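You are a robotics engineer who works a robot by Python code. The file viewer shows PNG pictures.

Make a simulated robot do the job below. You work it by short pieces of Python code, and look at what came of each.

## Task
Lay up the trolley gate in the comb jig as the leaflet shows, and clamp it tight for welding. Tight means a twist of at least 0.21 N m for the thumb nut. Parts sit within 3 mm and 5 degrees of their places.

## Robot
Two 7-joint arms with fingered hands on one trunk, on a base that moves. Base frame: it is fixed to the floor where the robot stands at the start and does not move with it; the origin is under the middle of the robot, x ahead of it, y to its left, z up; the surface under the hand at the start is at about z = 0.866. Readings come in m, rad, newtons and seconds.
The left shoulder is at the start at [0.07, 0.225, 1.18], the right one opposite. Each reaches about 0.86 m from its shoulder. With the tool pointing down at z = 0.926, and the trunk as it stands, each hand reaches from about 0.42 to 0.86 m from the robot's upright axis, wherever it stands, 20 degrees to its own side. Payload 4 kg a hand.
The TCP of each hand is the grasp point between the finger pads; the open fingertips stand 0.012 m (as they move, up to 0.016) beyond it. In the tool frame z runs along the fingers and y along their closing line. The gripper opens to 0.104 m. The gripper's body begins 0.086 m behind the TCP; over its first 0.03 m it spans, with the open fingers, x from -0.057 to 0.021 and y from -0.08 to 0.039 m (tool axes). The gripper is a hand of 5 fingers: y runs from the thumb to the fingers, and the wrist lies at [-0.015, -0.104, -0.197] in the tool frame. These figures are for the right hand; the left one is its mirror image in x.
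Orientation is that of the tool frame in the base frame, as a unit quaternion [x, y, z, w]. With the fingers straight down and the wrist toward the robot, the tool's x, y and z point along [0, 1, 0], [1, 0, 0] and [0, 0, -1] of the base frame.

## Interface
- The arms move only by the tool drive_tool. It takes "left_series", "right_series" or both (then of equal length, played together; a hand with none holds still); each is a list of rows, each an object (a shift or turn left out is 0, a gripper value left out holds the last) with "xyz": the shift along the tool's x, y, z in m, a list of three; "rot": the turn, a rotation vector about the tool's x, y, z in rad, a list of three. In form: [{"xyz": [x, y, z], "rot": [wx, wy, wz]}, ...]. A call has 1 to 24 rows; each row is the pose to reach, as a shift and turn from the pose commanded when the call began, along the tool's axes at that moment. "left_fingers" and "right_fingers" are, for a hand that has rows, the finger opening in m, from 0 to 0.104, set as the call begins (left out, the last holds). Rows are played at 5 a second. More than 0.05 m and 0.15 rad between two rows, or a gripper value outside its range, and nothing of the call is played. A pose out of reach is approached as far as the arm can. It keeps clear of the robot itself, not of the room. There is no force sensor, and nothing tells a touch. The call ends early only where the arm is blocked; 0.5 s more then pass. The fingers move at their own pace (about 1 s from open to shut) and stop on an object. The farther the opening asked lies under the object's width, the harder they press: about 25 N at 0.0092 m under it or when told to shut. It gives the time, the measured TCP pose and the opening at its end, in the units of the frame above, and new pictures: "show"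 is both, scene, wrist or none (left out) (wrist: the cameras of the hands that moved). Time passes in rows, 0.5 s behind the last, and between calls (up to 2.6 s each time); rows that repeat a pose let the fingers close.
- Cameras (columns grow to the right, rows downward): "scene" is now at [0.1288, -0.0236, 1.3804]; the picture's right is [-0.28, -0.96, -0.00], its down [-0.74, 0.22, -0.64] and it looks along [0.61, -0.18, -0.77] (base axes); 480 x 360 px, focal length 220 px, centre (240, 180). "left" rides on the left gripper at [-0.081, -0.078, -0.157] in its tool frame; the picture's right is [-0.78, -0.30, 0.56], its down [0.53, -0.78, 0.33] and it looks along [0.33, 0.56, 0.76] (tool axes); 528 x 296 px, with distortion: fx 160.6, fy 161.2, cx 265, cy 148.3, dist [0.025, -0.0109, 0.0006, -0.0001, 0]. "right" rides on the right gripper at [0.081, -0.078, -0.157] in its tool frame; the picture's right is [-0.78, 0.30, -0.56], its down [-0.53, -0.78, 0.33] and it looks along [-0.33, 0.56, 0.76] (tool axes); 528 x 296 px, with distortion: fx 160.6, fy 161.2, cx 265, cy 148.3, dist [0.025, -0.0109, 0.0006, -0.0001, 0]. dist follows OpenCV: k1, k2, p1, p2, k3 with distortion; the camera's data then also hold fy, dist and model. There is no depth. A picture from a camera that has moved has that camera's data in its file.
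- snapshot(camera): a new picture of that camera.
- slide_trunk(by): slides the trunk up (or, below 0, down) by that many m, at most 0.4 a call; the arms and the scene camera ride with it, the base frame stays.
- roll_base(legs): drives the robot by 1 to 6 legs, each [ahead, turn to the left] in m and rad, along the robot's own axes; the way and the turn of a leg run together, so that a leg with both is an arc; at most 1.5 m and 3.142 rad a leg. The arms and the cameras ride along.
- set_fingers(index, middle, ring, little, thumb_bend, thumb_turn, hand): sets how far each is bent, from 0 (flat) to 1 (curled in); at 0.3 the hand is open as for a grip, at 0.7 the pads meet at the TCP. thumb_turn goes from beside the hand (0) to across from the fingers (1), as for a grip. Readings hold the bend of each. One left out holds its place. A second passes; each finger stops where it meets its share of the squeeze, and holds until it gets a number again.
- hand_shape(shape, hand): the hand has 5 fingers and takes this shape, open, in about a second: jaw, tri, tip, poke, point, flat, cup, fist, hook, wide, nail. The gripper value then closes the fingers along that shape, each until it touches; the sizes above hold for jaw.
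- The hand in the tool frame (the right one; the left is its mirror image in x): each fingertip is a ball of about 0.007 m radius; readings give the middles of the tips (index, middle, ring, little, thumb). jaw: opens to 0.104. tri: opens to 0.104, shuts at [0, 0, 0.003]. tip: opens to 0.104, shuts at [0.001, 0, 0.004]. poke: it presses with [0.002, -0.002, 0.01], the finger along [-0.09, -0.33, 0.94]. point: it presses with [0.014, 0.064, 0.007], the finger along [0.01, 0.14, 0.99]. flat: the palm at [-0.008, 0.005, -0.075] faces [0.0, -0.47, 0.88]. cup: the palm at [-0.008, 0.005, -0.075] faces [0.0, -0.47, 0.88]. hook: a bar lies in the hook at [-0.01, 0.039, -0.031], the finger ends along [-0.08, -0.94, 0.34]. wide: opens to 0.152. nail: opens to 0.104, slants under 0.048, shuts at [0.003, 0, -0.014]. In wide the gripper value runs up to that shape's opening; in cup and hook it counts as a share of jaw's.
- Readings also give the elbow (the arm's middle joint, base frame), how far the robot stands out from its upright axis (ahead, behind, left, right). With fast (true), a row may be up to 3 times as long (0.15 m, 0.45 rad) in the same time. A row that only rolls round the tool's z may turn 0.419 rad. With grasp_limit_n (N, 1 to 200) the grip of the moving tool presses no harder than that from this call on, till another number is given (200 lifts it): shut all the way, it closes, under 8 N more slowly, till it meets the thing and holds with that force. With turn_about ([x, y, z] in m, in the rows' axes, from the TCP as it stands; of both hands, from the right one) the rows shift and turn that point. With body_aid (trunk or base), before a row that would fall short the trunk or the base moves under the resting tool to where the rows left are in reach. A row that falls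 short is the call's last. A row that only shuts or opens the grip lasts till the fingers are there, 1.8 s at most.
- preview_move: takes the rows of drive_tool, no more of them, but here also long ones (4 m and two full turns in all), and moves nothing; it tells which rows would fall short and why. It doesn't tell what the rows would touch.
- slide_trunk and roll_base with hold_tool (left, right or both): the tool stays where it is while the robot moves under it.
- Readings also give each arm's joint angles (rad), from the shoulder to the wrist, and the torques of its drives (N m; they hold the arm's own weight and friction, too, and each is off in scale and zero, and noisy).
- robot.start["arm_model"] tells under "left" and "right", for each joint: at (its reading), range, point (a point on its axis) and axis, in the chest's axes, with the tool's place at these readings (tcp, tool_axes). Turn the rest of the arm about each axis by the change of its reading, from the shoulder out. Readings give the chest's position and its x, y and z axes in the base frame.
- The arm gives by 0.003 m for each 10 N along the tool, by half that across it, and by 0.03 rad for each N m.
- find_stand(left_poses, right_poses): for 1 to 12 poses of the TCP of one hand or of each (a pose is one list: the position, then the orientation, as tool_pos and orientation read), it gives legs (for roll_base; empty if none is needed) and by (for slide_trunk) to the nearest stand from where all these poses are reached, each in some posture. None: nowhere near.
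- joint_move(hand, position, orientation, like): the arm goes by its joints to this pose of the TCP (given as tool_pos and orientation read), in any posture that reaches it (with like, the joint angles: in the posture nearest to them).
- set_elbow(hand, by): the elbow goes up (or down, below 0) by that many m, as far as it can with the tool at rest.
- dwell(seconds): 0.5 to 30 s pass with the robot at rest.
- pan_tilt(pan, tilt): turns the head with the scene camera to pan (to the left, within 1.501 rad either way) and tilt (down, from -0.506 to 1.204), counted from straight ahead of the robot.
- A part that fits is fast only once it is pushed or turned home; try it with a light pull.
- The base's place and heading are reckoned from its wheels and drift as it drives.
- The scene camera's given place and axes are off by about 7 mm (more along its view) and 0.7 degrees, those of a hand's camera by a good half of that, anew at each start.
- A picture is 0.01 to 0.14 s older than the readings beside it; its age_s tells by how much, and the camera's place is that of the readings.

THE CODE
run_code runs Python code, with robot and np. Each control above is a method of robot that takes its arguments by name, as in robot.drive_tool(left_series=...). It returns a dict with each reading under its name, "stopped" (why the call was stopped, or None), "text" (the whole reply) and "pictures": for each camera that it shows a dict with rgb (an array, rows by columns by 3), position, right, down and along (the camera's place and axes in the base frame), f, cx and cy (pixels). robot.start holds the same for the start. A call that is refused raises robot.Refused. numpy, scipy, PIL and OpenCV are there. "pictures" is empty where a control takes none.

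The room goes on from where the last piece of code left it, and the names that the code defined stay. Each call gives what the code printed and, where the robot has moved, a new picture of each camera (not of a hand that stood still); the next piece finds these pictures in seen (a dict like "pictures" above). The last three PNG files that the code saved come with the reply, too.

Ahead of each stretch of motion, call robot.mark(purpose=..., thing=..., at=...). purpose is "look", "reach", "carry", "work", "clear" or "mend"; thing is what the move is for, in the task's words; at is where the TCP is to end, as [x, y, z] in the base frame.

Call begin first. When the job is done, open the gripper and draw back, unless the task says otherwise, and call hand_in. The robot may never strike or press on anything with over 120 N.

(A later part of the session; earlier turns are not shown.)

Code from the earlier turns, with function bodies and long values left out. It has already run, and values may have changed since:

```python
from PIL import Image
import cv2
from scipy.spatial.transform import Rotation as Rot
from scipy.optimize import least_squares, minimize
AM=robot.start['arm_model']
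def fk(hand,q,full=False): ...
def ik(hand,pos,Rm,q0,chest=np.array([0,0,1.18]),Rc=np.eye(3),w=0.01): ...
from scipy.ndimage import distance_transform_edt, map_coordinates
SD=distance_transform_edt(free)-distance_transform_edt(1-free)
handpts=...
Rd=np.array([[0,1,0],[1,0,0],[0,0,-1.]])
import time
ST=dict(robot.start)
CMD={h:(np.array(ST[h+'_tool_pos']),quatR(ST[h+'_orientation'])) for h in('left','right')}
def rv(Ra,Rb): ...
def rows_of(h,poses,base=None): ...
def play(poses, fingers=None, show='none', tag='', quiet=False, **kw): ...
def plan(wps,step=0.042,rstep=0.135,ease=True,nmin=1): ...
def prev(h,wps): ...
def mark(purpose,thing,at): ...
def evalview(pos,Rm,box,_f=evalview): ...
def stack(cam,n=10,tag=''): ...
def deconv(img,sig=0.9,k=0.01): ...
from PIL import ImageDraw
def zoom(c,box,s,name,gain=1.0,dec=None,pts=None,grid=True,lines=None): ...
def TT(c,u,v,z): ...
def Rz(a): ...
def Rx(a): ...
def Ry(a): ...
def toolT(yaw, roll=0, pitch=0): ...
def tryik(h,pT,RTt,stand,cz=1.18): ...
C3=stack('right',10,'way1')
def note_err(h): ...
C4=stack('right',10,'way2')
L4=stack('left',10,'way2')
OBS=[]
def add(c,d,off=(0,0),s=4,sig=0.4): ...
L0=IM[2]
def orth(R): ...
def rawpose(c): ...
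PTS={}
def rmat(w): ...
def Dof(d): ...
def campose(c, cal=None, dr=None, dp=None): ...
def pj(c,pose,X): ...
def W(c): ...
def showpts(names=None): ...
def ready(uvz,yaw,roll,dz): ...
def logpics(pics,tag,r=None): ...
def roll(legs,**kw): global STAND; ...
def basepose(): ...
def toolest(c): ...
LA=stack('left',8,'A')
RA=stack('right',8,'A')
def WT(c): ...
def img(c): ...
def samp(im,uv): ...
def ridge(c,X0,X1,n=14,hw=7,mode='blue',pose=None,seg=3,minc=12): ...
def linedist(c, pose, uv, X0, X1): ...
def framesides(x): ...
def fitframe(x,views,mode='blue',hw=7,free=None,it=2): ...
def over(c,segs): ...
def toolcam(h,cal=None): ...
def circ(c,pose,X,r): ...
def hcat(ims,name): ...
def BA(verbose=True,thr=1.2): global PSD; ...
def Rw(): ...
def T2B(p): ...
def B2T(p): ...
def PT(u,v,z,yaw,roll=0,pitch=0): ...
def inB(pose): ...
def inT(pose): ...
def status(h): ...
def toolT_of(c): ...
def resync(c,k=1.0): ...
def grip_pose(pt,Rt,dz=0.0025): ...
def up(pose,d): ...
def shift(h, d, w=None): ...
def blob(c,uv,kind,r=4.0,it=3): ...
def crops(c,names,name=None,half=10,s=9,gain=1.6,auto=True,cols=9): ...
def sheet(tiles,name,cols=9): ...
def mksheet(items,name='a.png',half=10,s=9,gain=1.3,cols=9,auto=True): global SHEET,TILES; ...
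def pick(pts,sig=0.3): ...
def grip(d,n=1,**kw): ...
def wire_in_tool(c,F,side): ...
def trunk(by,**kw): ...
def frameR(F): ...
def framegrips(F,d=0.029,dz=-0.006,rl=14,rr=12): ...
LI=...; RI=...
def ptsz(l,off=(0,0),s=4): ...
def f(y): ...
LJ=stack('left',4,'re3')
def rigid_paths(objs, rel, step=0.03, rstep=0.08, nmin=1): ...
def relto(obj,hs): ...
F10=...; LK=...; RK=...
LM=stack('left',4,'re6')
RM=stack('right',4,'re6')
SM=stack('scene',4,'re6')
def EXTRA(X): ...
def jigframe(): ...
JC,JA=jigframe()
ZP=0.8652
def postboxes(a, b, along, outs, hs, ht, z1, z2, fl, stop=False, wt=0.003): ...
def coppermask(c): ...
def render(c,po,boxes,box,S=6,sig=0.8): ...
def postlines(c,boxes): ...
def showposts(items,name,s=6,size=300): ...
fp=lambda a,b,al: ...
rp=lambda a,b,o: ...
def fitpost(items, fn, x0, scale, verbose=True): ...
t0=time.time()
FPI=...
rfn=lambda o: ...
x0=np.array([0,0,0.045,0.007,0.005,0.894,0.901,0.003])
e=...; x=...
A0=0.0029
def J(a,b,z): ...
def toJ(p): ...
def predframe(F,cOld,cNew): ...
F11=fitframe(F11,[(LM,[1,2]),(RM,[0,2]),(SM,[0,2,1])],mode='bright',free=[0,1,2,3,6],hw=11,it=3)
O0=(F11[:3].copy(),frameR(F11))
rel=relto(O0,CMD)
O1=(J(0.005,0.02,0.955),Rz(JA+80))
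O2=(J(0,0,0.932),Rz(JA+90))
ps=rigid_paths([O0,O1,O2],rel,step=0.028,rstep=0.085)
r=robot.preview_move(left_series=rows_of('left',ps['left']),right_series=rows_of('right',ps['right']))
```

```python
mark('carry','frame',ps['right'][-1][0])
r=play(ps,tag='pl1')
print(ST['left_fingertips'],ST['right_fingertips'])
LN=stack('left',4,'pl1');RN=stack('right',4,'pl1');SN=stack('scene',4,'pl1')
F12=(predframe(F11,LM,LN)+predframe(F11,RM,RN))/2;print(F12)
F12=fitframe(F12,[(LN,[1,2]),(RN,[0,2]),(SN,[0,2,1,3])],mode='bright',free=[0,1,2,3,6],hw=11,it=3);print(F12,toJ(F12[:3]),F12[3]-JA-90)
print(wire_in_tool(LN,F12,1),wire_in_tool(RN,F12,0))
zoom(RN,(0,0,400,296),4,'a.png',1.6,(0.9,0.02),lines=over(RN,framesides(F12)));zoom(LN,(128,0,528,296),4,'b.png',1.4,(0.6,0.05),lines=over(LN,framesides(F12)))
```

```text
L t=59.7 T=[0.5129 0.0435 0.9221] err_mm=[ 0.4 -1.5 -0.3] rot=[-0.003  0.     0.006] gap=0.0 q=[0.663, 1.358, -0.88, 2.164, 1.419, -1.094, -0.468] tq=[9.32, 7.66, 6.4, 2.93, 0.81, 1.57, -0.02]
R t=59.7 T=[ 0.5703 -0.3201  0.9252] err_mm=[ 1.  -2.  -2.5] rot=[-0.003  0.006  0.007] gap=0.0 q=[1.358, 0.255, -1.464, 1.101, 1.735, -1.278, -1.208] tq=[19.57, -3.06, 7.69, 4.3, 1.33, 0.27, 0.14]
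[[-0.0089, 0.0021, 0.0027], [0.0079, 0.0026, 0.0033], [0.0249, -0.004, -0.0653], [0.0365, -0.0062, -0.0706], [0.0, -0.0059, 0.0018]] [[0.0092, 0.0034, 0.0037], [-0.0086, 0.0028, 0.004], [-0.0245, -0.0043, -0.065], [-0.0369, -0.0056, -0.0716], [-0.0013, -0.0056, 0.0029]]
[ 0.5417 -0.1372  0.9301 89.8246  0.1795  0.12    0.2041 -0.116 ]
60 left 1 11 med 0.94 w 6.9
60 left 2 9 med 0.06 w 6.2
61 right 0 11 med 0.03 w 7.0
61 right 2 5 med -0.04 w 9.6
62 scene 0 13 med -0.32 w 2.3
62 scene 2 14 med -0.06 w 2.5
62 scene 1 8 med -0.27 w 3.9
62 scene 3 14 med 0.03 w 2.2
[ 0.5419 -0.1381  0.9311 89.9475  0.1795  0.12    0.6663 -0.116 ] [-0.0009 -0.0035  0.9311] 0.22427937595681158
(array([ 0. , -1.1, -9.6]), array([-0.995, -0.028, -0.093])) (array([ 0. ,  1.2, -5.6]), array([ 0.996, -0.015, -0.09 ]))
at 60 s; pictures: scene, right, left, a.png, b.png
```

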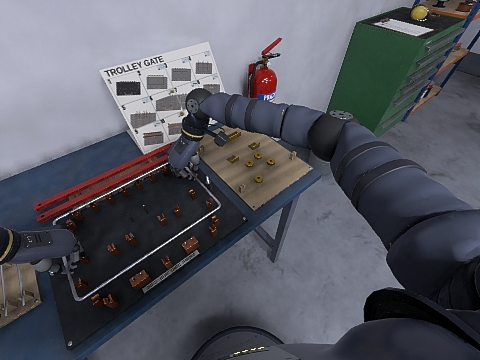

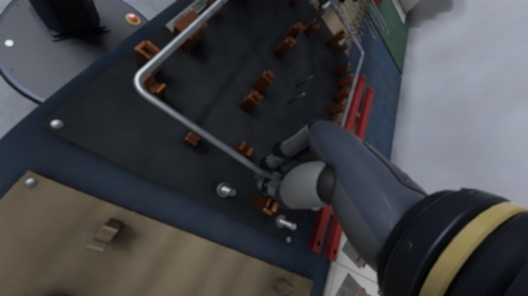

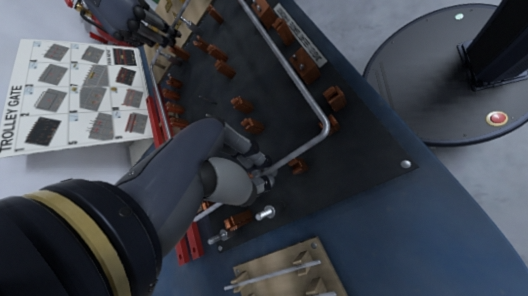

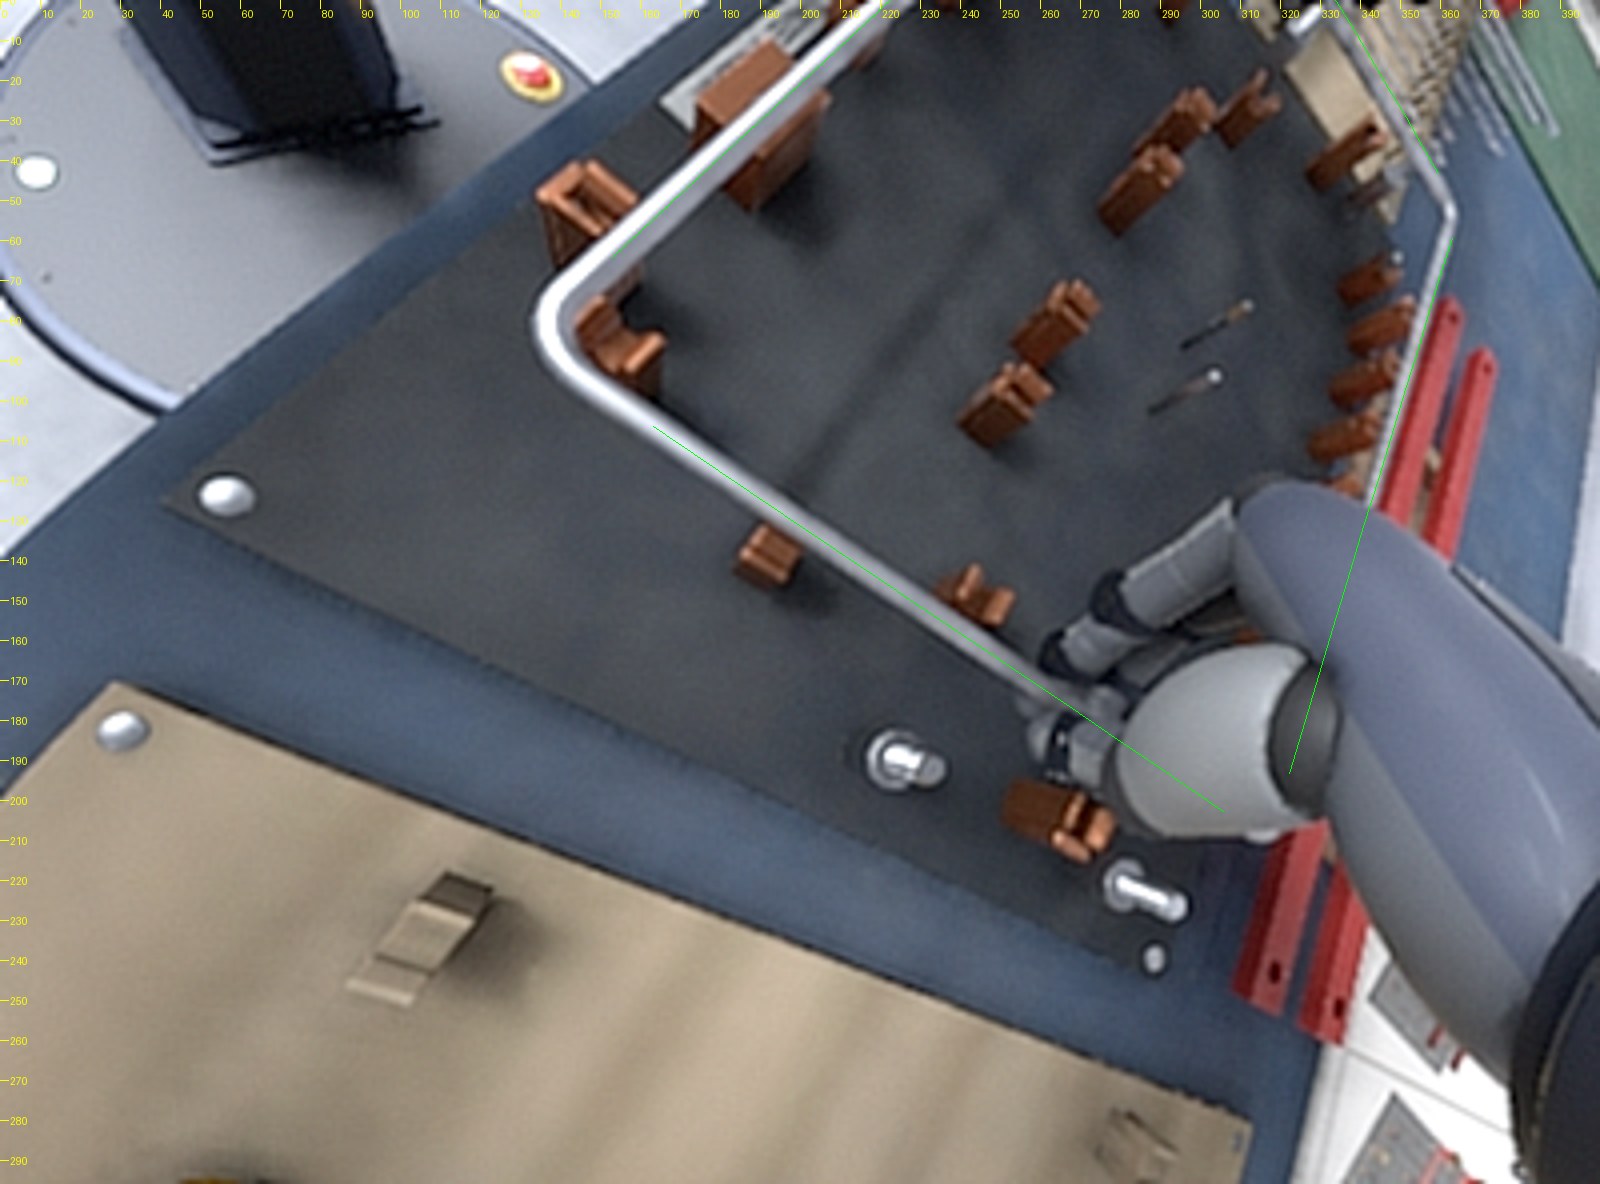

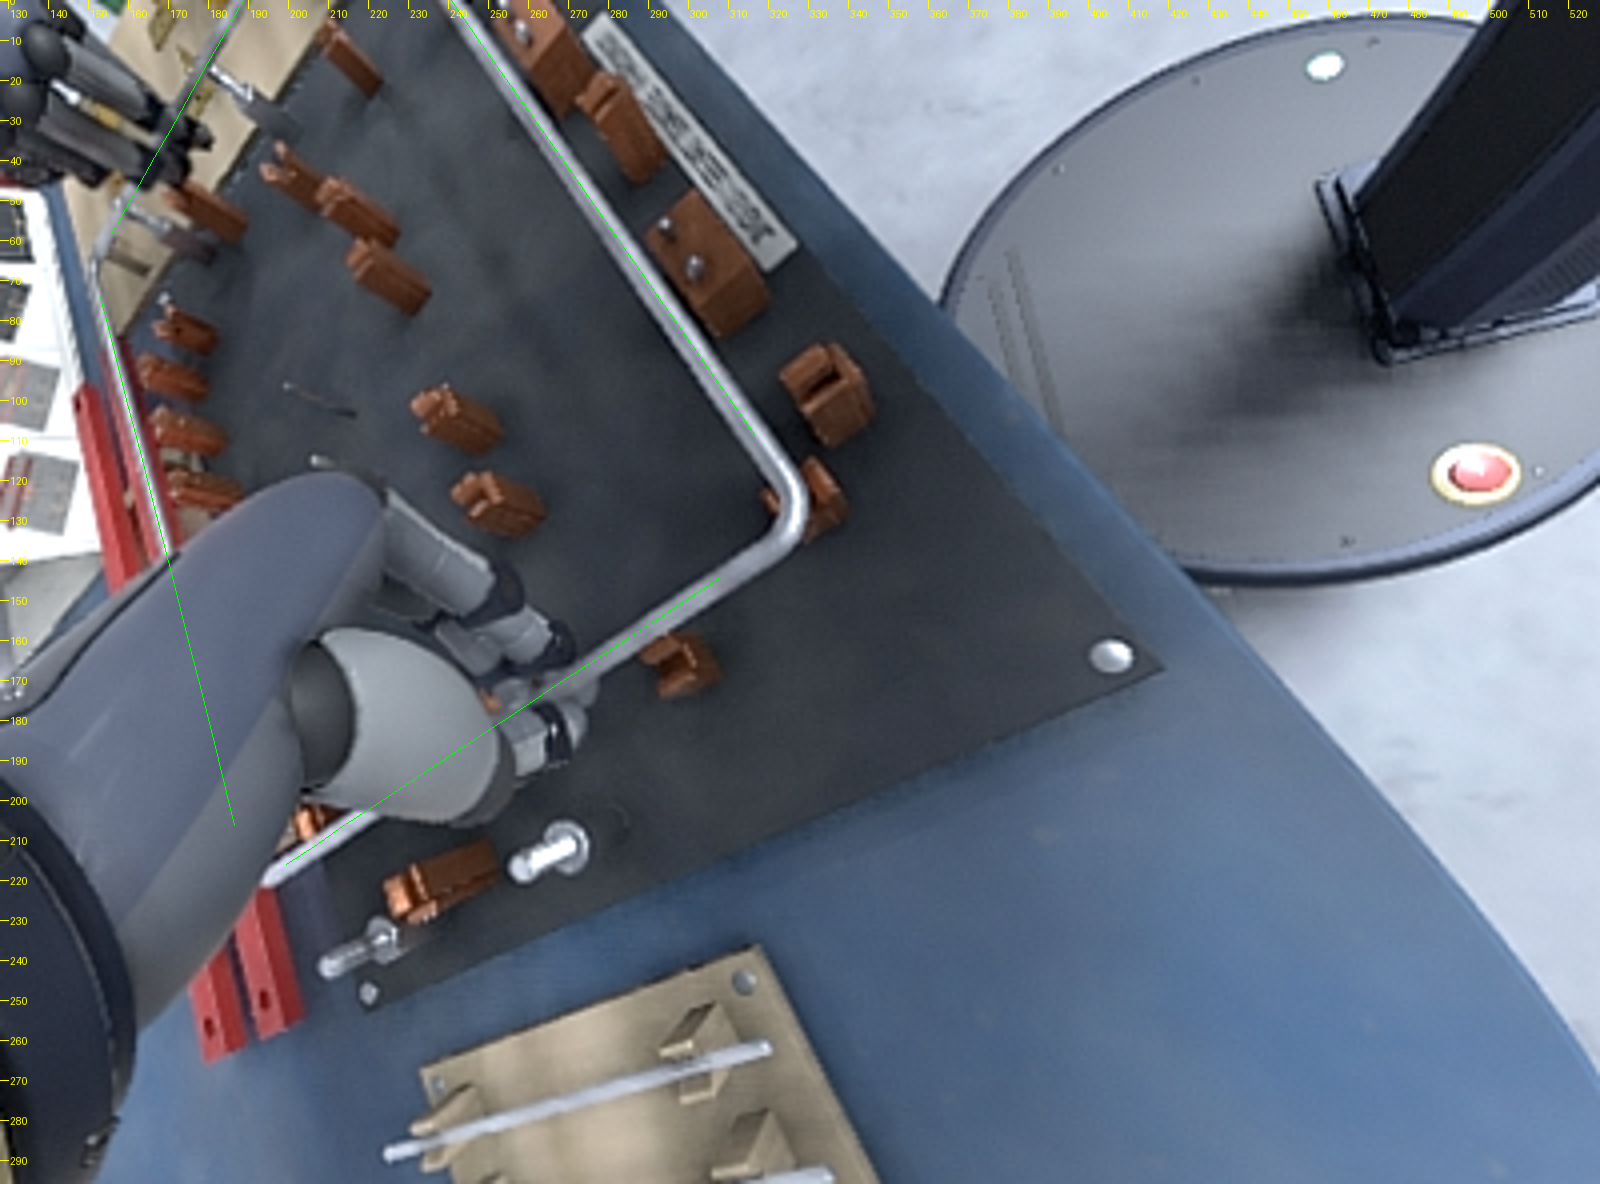

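```python
add(LN,dict(sFL=(1111,656),sBL=(369,993),stFL=(522,868,.6),stBL=(329,967,.6),hAL=(265,998),hBL=(209,1025),rkFR=(743,980),rkBR=(438,1085),t1=(695,264,.6),t2=(665,224,.6),pinR=(288,386),pinL=(316,460),r9n=(771,1047),r9f=(385,1155)),(128,0))
add(RN,dict(sFR=(228,496),sBR=(1155,958),stFR=(931,769,.6),stBR=(1176,906,.6),hAR=(1275,971),hBR=(1339,1006),trFL=(122,731),pinR=(1215,376),pinL=(1247,305),hAL=(1452,316),hBL=(1486,369)))
BA(58);JC,JA=jigframe();print(JC,JA)
F12=fitframe(F12,[(LN,[1,2]),(RN,[0,2]),(SN,[0,2,1,3])],mode='bright',free=[0,1,2,3,6],hw=11,it=2);print(F12,toJ(F12[:3]),F12[3]-JA-90)
O0=(F12[:3].copy(),frameR(F12));rel=relto(O0,CMD)
ps=rigid_paths([O0,(J(0,0,0.915),Rz(JA+90)),(J(0,0,0.901),Rz(JA+90))],rel,step=0.012,rstep=0.05)
mark('carry','frame',ps['right'][-1][0])
r=play(ps,tag='pl2')
LO_=stack('left',4,'pl2');RO=stack('right',4,'pl2');SO=stack('scene',4,'pl2')
F13=(predframe(F12,LN,LO_)+predframe(F12,RN,RO))/2;print(F13)
F13=fitframe(F13,[(LO_,[1,2]),(RO,[0,2]),(SO,[0,2,1,3])],mode='bright',free=[0,1,2,3,6],hw=11,it=2);print(F13,toJ(F13[:3]),F13[3]-JA-90)
hcat([zoom(RO,(110,20,330,230),4,None,2,(0.9,0.02)),zoom(LO_,(200,20,420,230),4,None,1.8)],'a.png')
```

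```text
scene [ 0.5  7.1 -4.2 12.2  2.9  8. ] sd [1.1 1.5 1.  2.2 1.5 1. ]
left [ 2.1  0.9 -2.  -4.6 -4.3  0.9] sd [0.5 0.5 0.9 1.3 1.  1.1]
right [-2.5 -1.   2.5  0.5 -1.5 -4.8] sd [0.5 0.5 0.9 1.2 1.1 1. ]
drift 2 [  1.1  -1.  -11. ]
drift 3 [-3.  -2.   9.1]
drift 4 [-2.1 -0.2 -4.2]
drift 5 [-2.5  0.1  0.2]
58 right re6 rms 0.21 [-0.7  0.1 -0.6 -0.2  0.9  0. ] []
60 left pl1 rms 0.32 [ 0.   0.   0.1 -0.5  0.3  1. ] []
61 right pl1 rms 0.31 [ 0.3  0.1  0.1  0.6 -0.8 -0.7] []
[ 0.5402 -0.1347  0.    ] -0.2983969516045205
60 left 1 11 med 0.53 w 6.9
60 left 2 9 med 0.05 w 6.2
61 right 0 11 med 0.13 w 7.0
61 right 2 5 med -0.13 w 9.6
62 scene 0 13 med -0.52 w 2.3
62 scene 2 14 med -0.03 w 2.5
62 scene 1 9 med -0.43 w 4.1
62 scene 3 14 med 0.04 w 2.2
[ 0.5428 -0.1375  0.9306 89.9802  0.1795  0.12    0.5853 -0.116 ] [-0.0002 -0.0028  0.9306] 0.27858540889808125
L t=61.0 T=[0.5149 0.0478 0.8913] err_mm=[ 0.8 -0.3 -0.9] rot=[-0.003  0.     0.005] gap=0.0 q=[0.606, 1.347, -0.913, 2.131, 1.36, -1.018, -0.499] tq=[9.15, 7.82, 6.03, 3.06, 0.64, 1.23, -0.07]
R t=61.0 T=[ 0.5692 -0.3175  0.897 ] err_mm=[-0.  -2.4 -1.7] rot=[-0.001  0.013  0.006] gap=0.0 q=[1.309, 0.244, -1.471, 1.084, 1.705, -1.237, -1.225] tq=[18.53, -1.81, 8.16, 4.11, 1.06, 0.31, 0.1]
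[ 0.5428 -0.1344  0.9012 89.687   0.1795  0.12    0.1532 -0.0411]
63 left 1 13 med 0.21 w 6.3
63 left 2 8 med 0.17 w 6.1
64 right 0 10 med 0.06 w 7.2
64 right 2 5 med -0.25 w 9.5
65 scene 0 12 med -0.72 w 2.4
65 scene 2 14 med -0.27 w 2.4
65 scene 1 8 med -0.71 w 3.8
65 scene 3 14 med 0.15 w 2.1
[ 0.543  -0.1339  0.9014 89.3149  0.1795  0.12    0.8726 -0.0411] [-0.0001  0.0008  0.9014] -0.38672496608540996
at 61 s; pictures: scene, right, left, a.png
```

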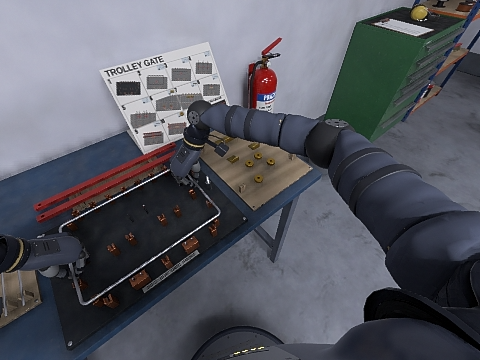

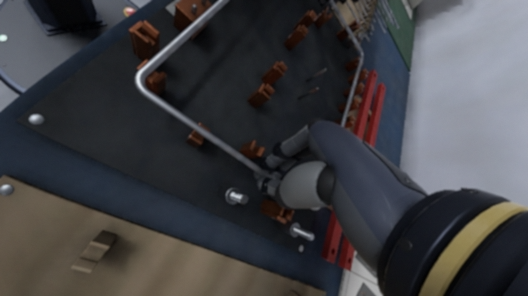

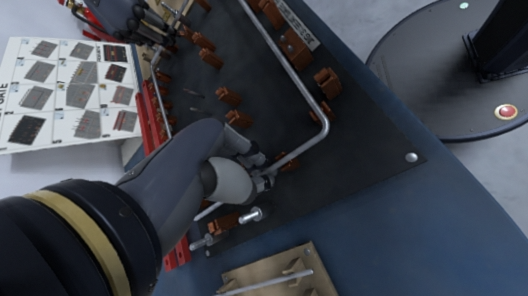

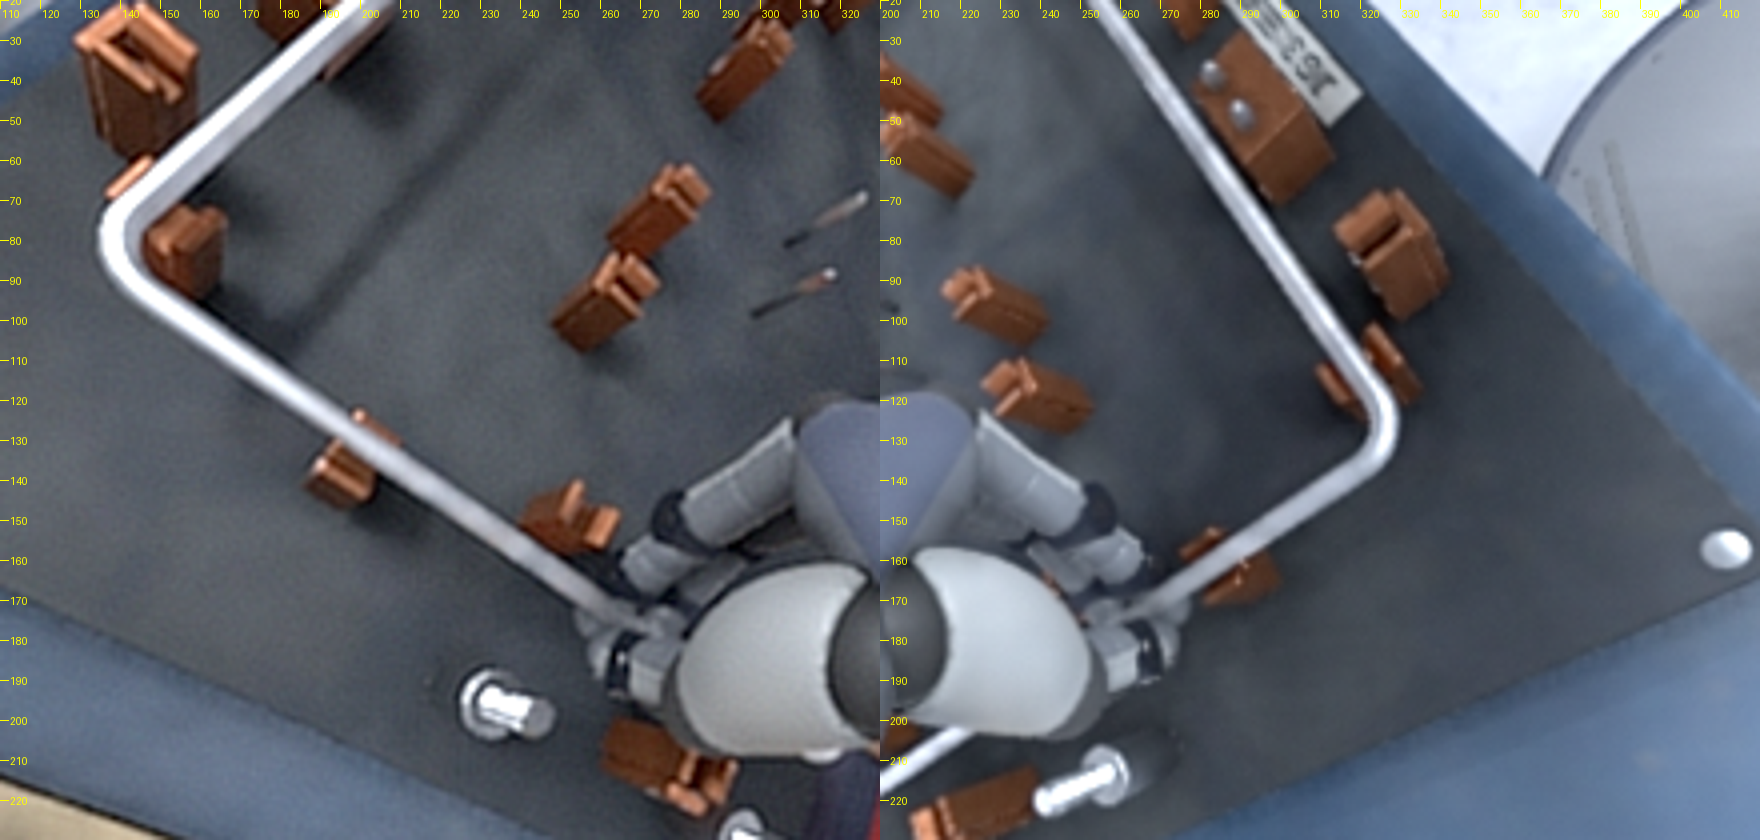

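```python
O0=(F13[:3].copy(),Rz(89.5)@Rx(0.5));rel=relto(O0,CMD)
ps=rigid_paths([O0,(J(0,0,0.889),Rz(JA+90))],rel,step=0.005,rstep=0.05)
r=play(ps,tag='pl3')
r=grip({'left':0.014,'right':0.014})
LP=stack('left',4,'pl3');RP=stack('right',4,'pl3');SP=stack('scene',4,'pl3')
F14=np.r_[J(0,0,0.887),JA+90,0.1795,0.12,0,0]
F14=fitframe(F14,[(LP,[1,2]),(RP,[0,2]),(SP,[0,2,1,3])],mode='bright',free=[0,1,2,3,6],hw=11,it=2);print(F14,toJ(F14[:3]),F14[3]-JA-90)
print(wire_in_tool(LP,F14,1),wire_in_tool(RP,F14,0))
hcat([zoom(RP,(110,20,330,230),4,None,2,(0.9,0.02)),zoom(LP,(200,20,420,230),4,None,1.8)],'a.png')
```

```text
L t=62.1 T=[0.5155 0.0452 0.8812] err_mm=[ 1.9 -2.   1.7] rot=[-0.004 -0.003  0.   ] gap=0.0 q=[0.585, 1.337, -0.925, 2.126, 1.319, -0.993, -0.489] tq=[9.03, 6.45, 5.32, 3.68, 0.82, 1.37, 0.04]
R t=62.1 T=[ 0.5707 -0.3171  0.8858] err_mm=[ 0.7 -1.3 -0.8] rot=[-0.002  0.01   0.003] gap=0.0 q=[1.288, 0.244, -1.473, 1.077, 1.689, -1.211, -1.239] tq=[18.26, -3.3, 8.06, 4.25, 1.2, 0.51, 0.14]
L t=63.6 T=[0.5149 0.0437 0.8815] err_mm=[ 1.3 -3.5  2. ] rot=[-0.002 -0.003 -0.   ] gap=0.015 q=[0.588, 1.333, -0.925, 2.126, 1.319, -0.998, -0.487] tq=[8.36, 9.54, 4.69, 2.25, 0.52, 0.31, -0.09]
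   tips [[-8.0, 12.4, 4.1], [8.5, 13.8, 4.2], [0.2, -14.8, 2.8]] [0.65, 0.65, 0.96, 0.97, 0.64, 1.0]
R t=63.6 T=[ 0.5707 -0.3148  0.8861] err_mm=[ 0.7  1.  -0.5] rot=[0.002 0.009 0.006] gap=0.013 q=[1.29, 0.241, -1.473, 1.079, 1.689, -1.213, -1.234] tq=[18.57, 0.58, 6.71, 3.07, 0.51, 0.17, 0.05]
   tips [[8.6, 13.5, 4.6], [-9.0, 13.5, 3.8], [-1.1, -15.4, 2.9]] [0.65, 0.65, 0.97, 0.96, 0.66, 1.0]
66 left 1 12 med -0.13 w 6.0
66 left 2 9 med 0.04 w 6.0
67 right 0 11 med 0.21 w 6.9
67 right 2 5 med 1.18 w 9.0
68 scene 0 12 med -0.11 w 2.4
68 scene 2 14 med -0.14 w 2.3
68 scene 1 8 med -0.14 w 4.0
68 scene 3 13 med -0.07 w 2.3
[ 0.5432 -0.1342  0.8918 89.6878  0.1795  0.12    0.1953  0.    ] [0.0001 0.0006 0.8918] -0.013753631826602941
(array([ 0. , -3.8, -9.3]), array([-0.994, -0.03 , -0.107])) (array([ 0. , -0.5, -5.5]), array([ 0.995, -0.015, -0.099]))
at 64 s; pictures: scene, right, left, a.png
```

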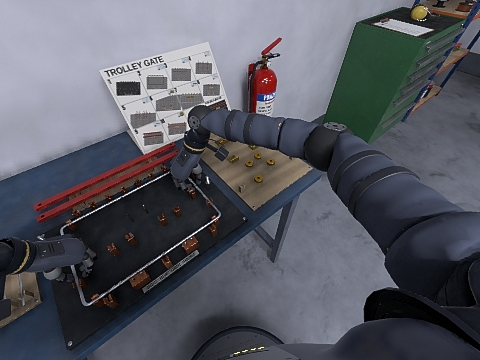

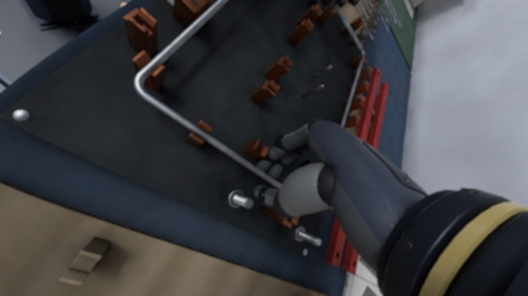

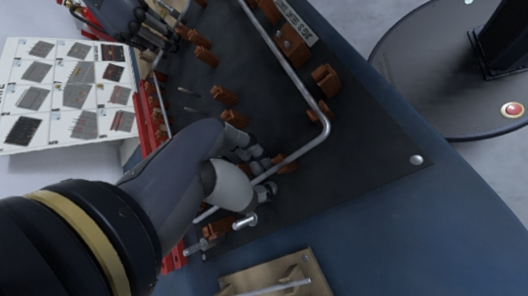

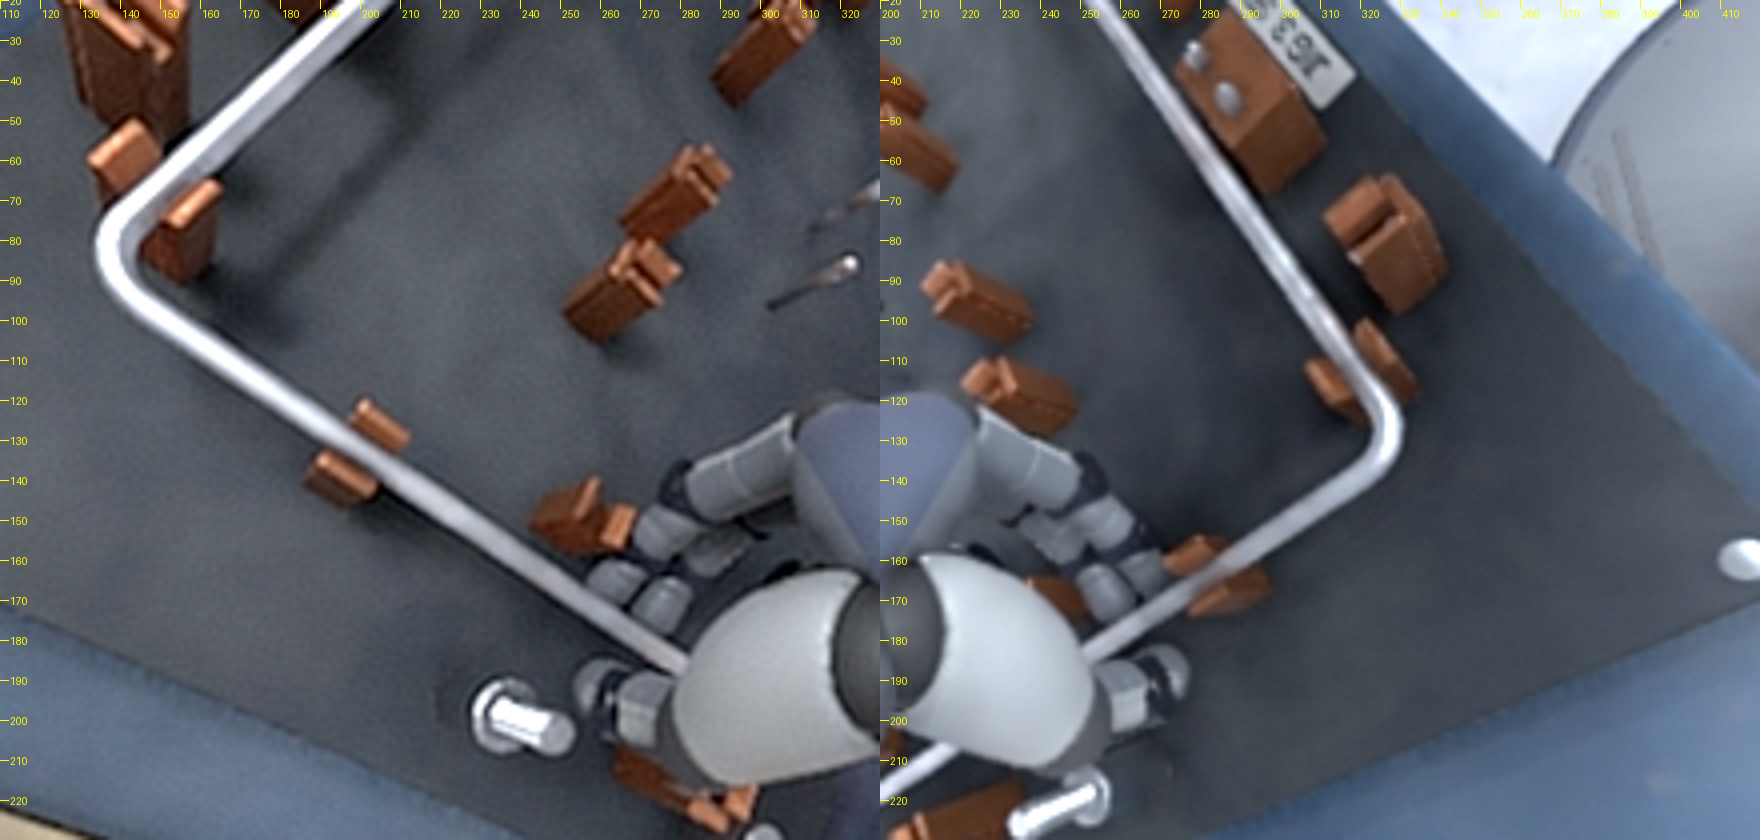

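```python
def chestT():
    R,t=basepose();p=B2T(t);p[2]=ST['chest position'][2];return p,Rw().T@R
ch,Rc=chestT();print(ch,np.degrees(np.arctan2(Rc[1,0],Rc[0,0])))
G=np.array([J(a,b,0.895) for a in(-0.145,0,0.145) for b in(-0.18,0,0.18)])
mR,RmR=toolcam('right')
def obscost(q,verbose=False):
    p,R=fk('right',q);p=ch+Rc@p;R=Rc@R
    cp=p+R@mR;Rk=R@RmR
    def pr(X):
        Xc=(X-cp)@Rk;return Xc[:,:2]/np.maximum(Xc[:,2:],0.01)*160.6+[265,148]
    uv=pr(G);res=np.linalg.norm(pr(G+[0.001,0,0])-uv,axis=1)
    marg=np.minimum.reduce([uv[:,0],527-uv[:,0],uv[:,1],295-uv[:,1],map_coordinates(SD,[uv[:,1]+200,uv[:,0]+200],order=1,mode='nearest')])
    H=p+handpts@R.T
    if verbose: print(p,Rot.from_matrix(R@Rd.T).as_euler('ZYX',degrees=True),'cam',cp,'res',res.round(2),'marg',marg.round(0))
    return -np.log(res).mean()+0.002*(np.minimum(marg-6,0)**2).sum()+2000*(max(H[:,1].max()+0.385,0)**2+min(H[:,2].min()-0.935,0)**2)+0.02*((q-qref)**2).sum()+0.5*np.sum(rv(toolT(20),R)**2)*0.3
qref=ik('right',np.array([0.6,-0.48,1.0]),toolT(30),np.array(ST['right_joint angles']),ch,Rc)[0]
lo,hi=np.array(AM['right']['range']).T
r=minimize(obscost,qref,bounds=list(zip(lo+0.2,hi-0.2)),method='SLSQP');obscost(r.x,True);print(r.x)
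p,R=fk('right',r.x);OBSPOSE=(ch+Rc@p,Rc@R)
showpts([n for n in sorted(PTS) if n[0]=='r'])
```

```text
[ 0.0332 -0.0819  1.2261] -22.472663826154005
[ 0.5898 -0.4499  0.9758] [ 38.3894 -15.2694  12.3719] cam [ 0.4673 -0.4856  1.1182] res [1.91 1.35 1.07 0.7  0.63 0.58 0.36 0.36 0.36] marg [ 8.  6.  5. 95. 77. 31. 23. 79. 45.]
[ 0.9835  0.4231 -0.5958  1.0569  1.5337 -1.3036 -0.7732]
r1f [812.4 402.8 886.5] [4.8 3.2 3.4]
r1n [395.6 406.3 884.2] [0.8 1.7 2.5]
r2f [779.4 373.9 886. ] [4.4 2.9 3.3]
r2n [429.5 375.9 884.4] [0.7 0.8 1.3]
r3f [748.6 342.8 882.8] [1.8 1.4 1.1]
r3n [460.  343.8 882.7] [0.7 0.7 1. ]
r4f [749.5 309.4 882.9] [0.8 0.7 1.1]
r4n [459.5 311.2 882.8] [0.7 0.7 1. ]
r5f [749.6 277.8 882.8] [0.8 0.7 1.1]
r5n [459.4 279.1 882.8] [0.7 0.7 1. ]
r6f [691.7 246.5 882.9] [0.7 0.6 1.1]
r6n [518.3 247.8 883.1] [0.8 0.6 1. ]
r7f [691.6 214.8 882.6] [0.7 0.6 1.1]
r7n [516.9 215.9 882.5] [0.7 0.6 1. ]
r8f [691.7 182.6 883. ] [0.7 0.6 1. ]
r8n [517.1 183.7 883. ] [0.6 0.6 1. ]
r9f [691.7 151.2 883. ] [0.7 0.6 1. ]
r9n [516.8 152.3 882.8] [0.6 0.5 1. ]
rkBR [680.1 141.  857.6] [0.7 0.6 1.2]
rkFR [527.5 141.7 857.6] [0.6 0.7 1.4]
at 64 s; pictures: none, as the robot has not moved
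```

```python
def toolshift(h,d): p,R=CMD[h];return (p+R@np.array(d,float),R)
RYAW=-0.25
r2c=np.array([0.6045,0.3752,0.8845])
GL=grip_pose(r2c,toolT(-90+RYAW),0.0025)
l=CMD['left'];rr=CMD['right']
wl=[toolshift('left',[0,-0.003,-0.008]),(toolshift('left',[0,-0.003,-0.03])[0],l[1]),(toolshift('left',[0,-0.003,-0.03])[0]+[0,0,0.04],l[1]),PT(0.56,0.2,0.96,-90),inB(up(GL,0.06)),inB(up(GL,0.03))]
a=(toolshift('right',[0,0,-0.03])[0]+[0,0,0.04],rr[1]);ob=inB(OBSPOSE)
mid=((a[0]+ob[0])/2+[0,0,0.005],rr[1]@rmat(rv(rr[1],ob[1])/2))
wr=[toolshift('right',[0,0,-0.008]),toolshift('right',[0,0,-0.03]),a,mid,ob,ob]
ps=plan({'left':wl,'right':wr},step=0.036)
ps={h:[w[0]]+ps[h] for h,w in(('left',wl),('right',wr))}
r=robot.preview_move(left_series=rows_of('left',ps['left']),right_series=rows_of('right',ps['right']));print(r['text'][:100],len(ps['left']))
print([np.round(B2T(p),3).tolist() for p,R in ps['left'][:5]])
```

```text
every row is in reach
left fingertips at the last pose, as now bent (base frame): [[0.662, 0.228, 0. 15
[[0.513, 0.048, 0.888], [0.512, 0.046, 0.898], [0.51, 0.043, 0.932], [0.516, 0.059, 0.95], [0.526, 0.092, 0.953]]
at 64 s; pictures: scene
```

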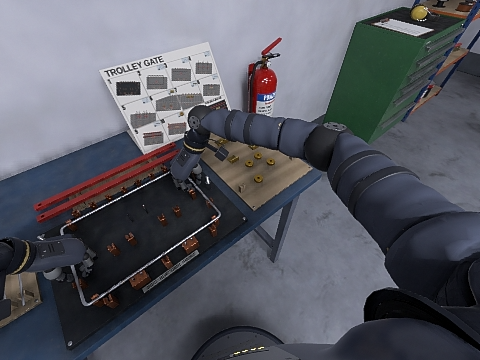

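```python
mark('clear','frame',ps['left'][3][0])
k=4
mark('reach','cross rod',ps['left'][-1][0])
r=play(ps,tag='r2a')
LQ=stack('left',6,'r2a');RQ=stack('right',8,'r2a');SQ=stack('scene',4,'r2a')
zoom(RQ,(0,0,400,296),4,'a.png',1.6,(0.9,0.02));zoom(LQ,(128,0,528,296),4,'b.png',1.4,(0.6,0.05))
```

```text
L t=67.1 T=[0.6084 0.3744 0.9198] err_mm=[ 3.9 -0.8  2.8] rot=[-0.004 -0.002 -0.   ] gap=0.0151 q=[0.614, 1.513, -0.941, 0.929, 2.365, -1.48, -1.932] tq=[7.39, 15.5, 4.69, -0.31, 1.0, -0.17, -0.01]
R t=67.1 T=[ 0.5938 -0.449   0.9761] err_mm=[4.  1.  0.3] rot=[-0.002  0.01   0.005] gap=0.013 q=[1.225, 0.571, -1.182, 1.031, 2.018, -1.051, -0.833] tq=[18.31, 2.18, 7.26, 3.98, 0.78, 0.36, 0.09]
at 67 s; pictures: scene, right, left, a.png, b.png
```

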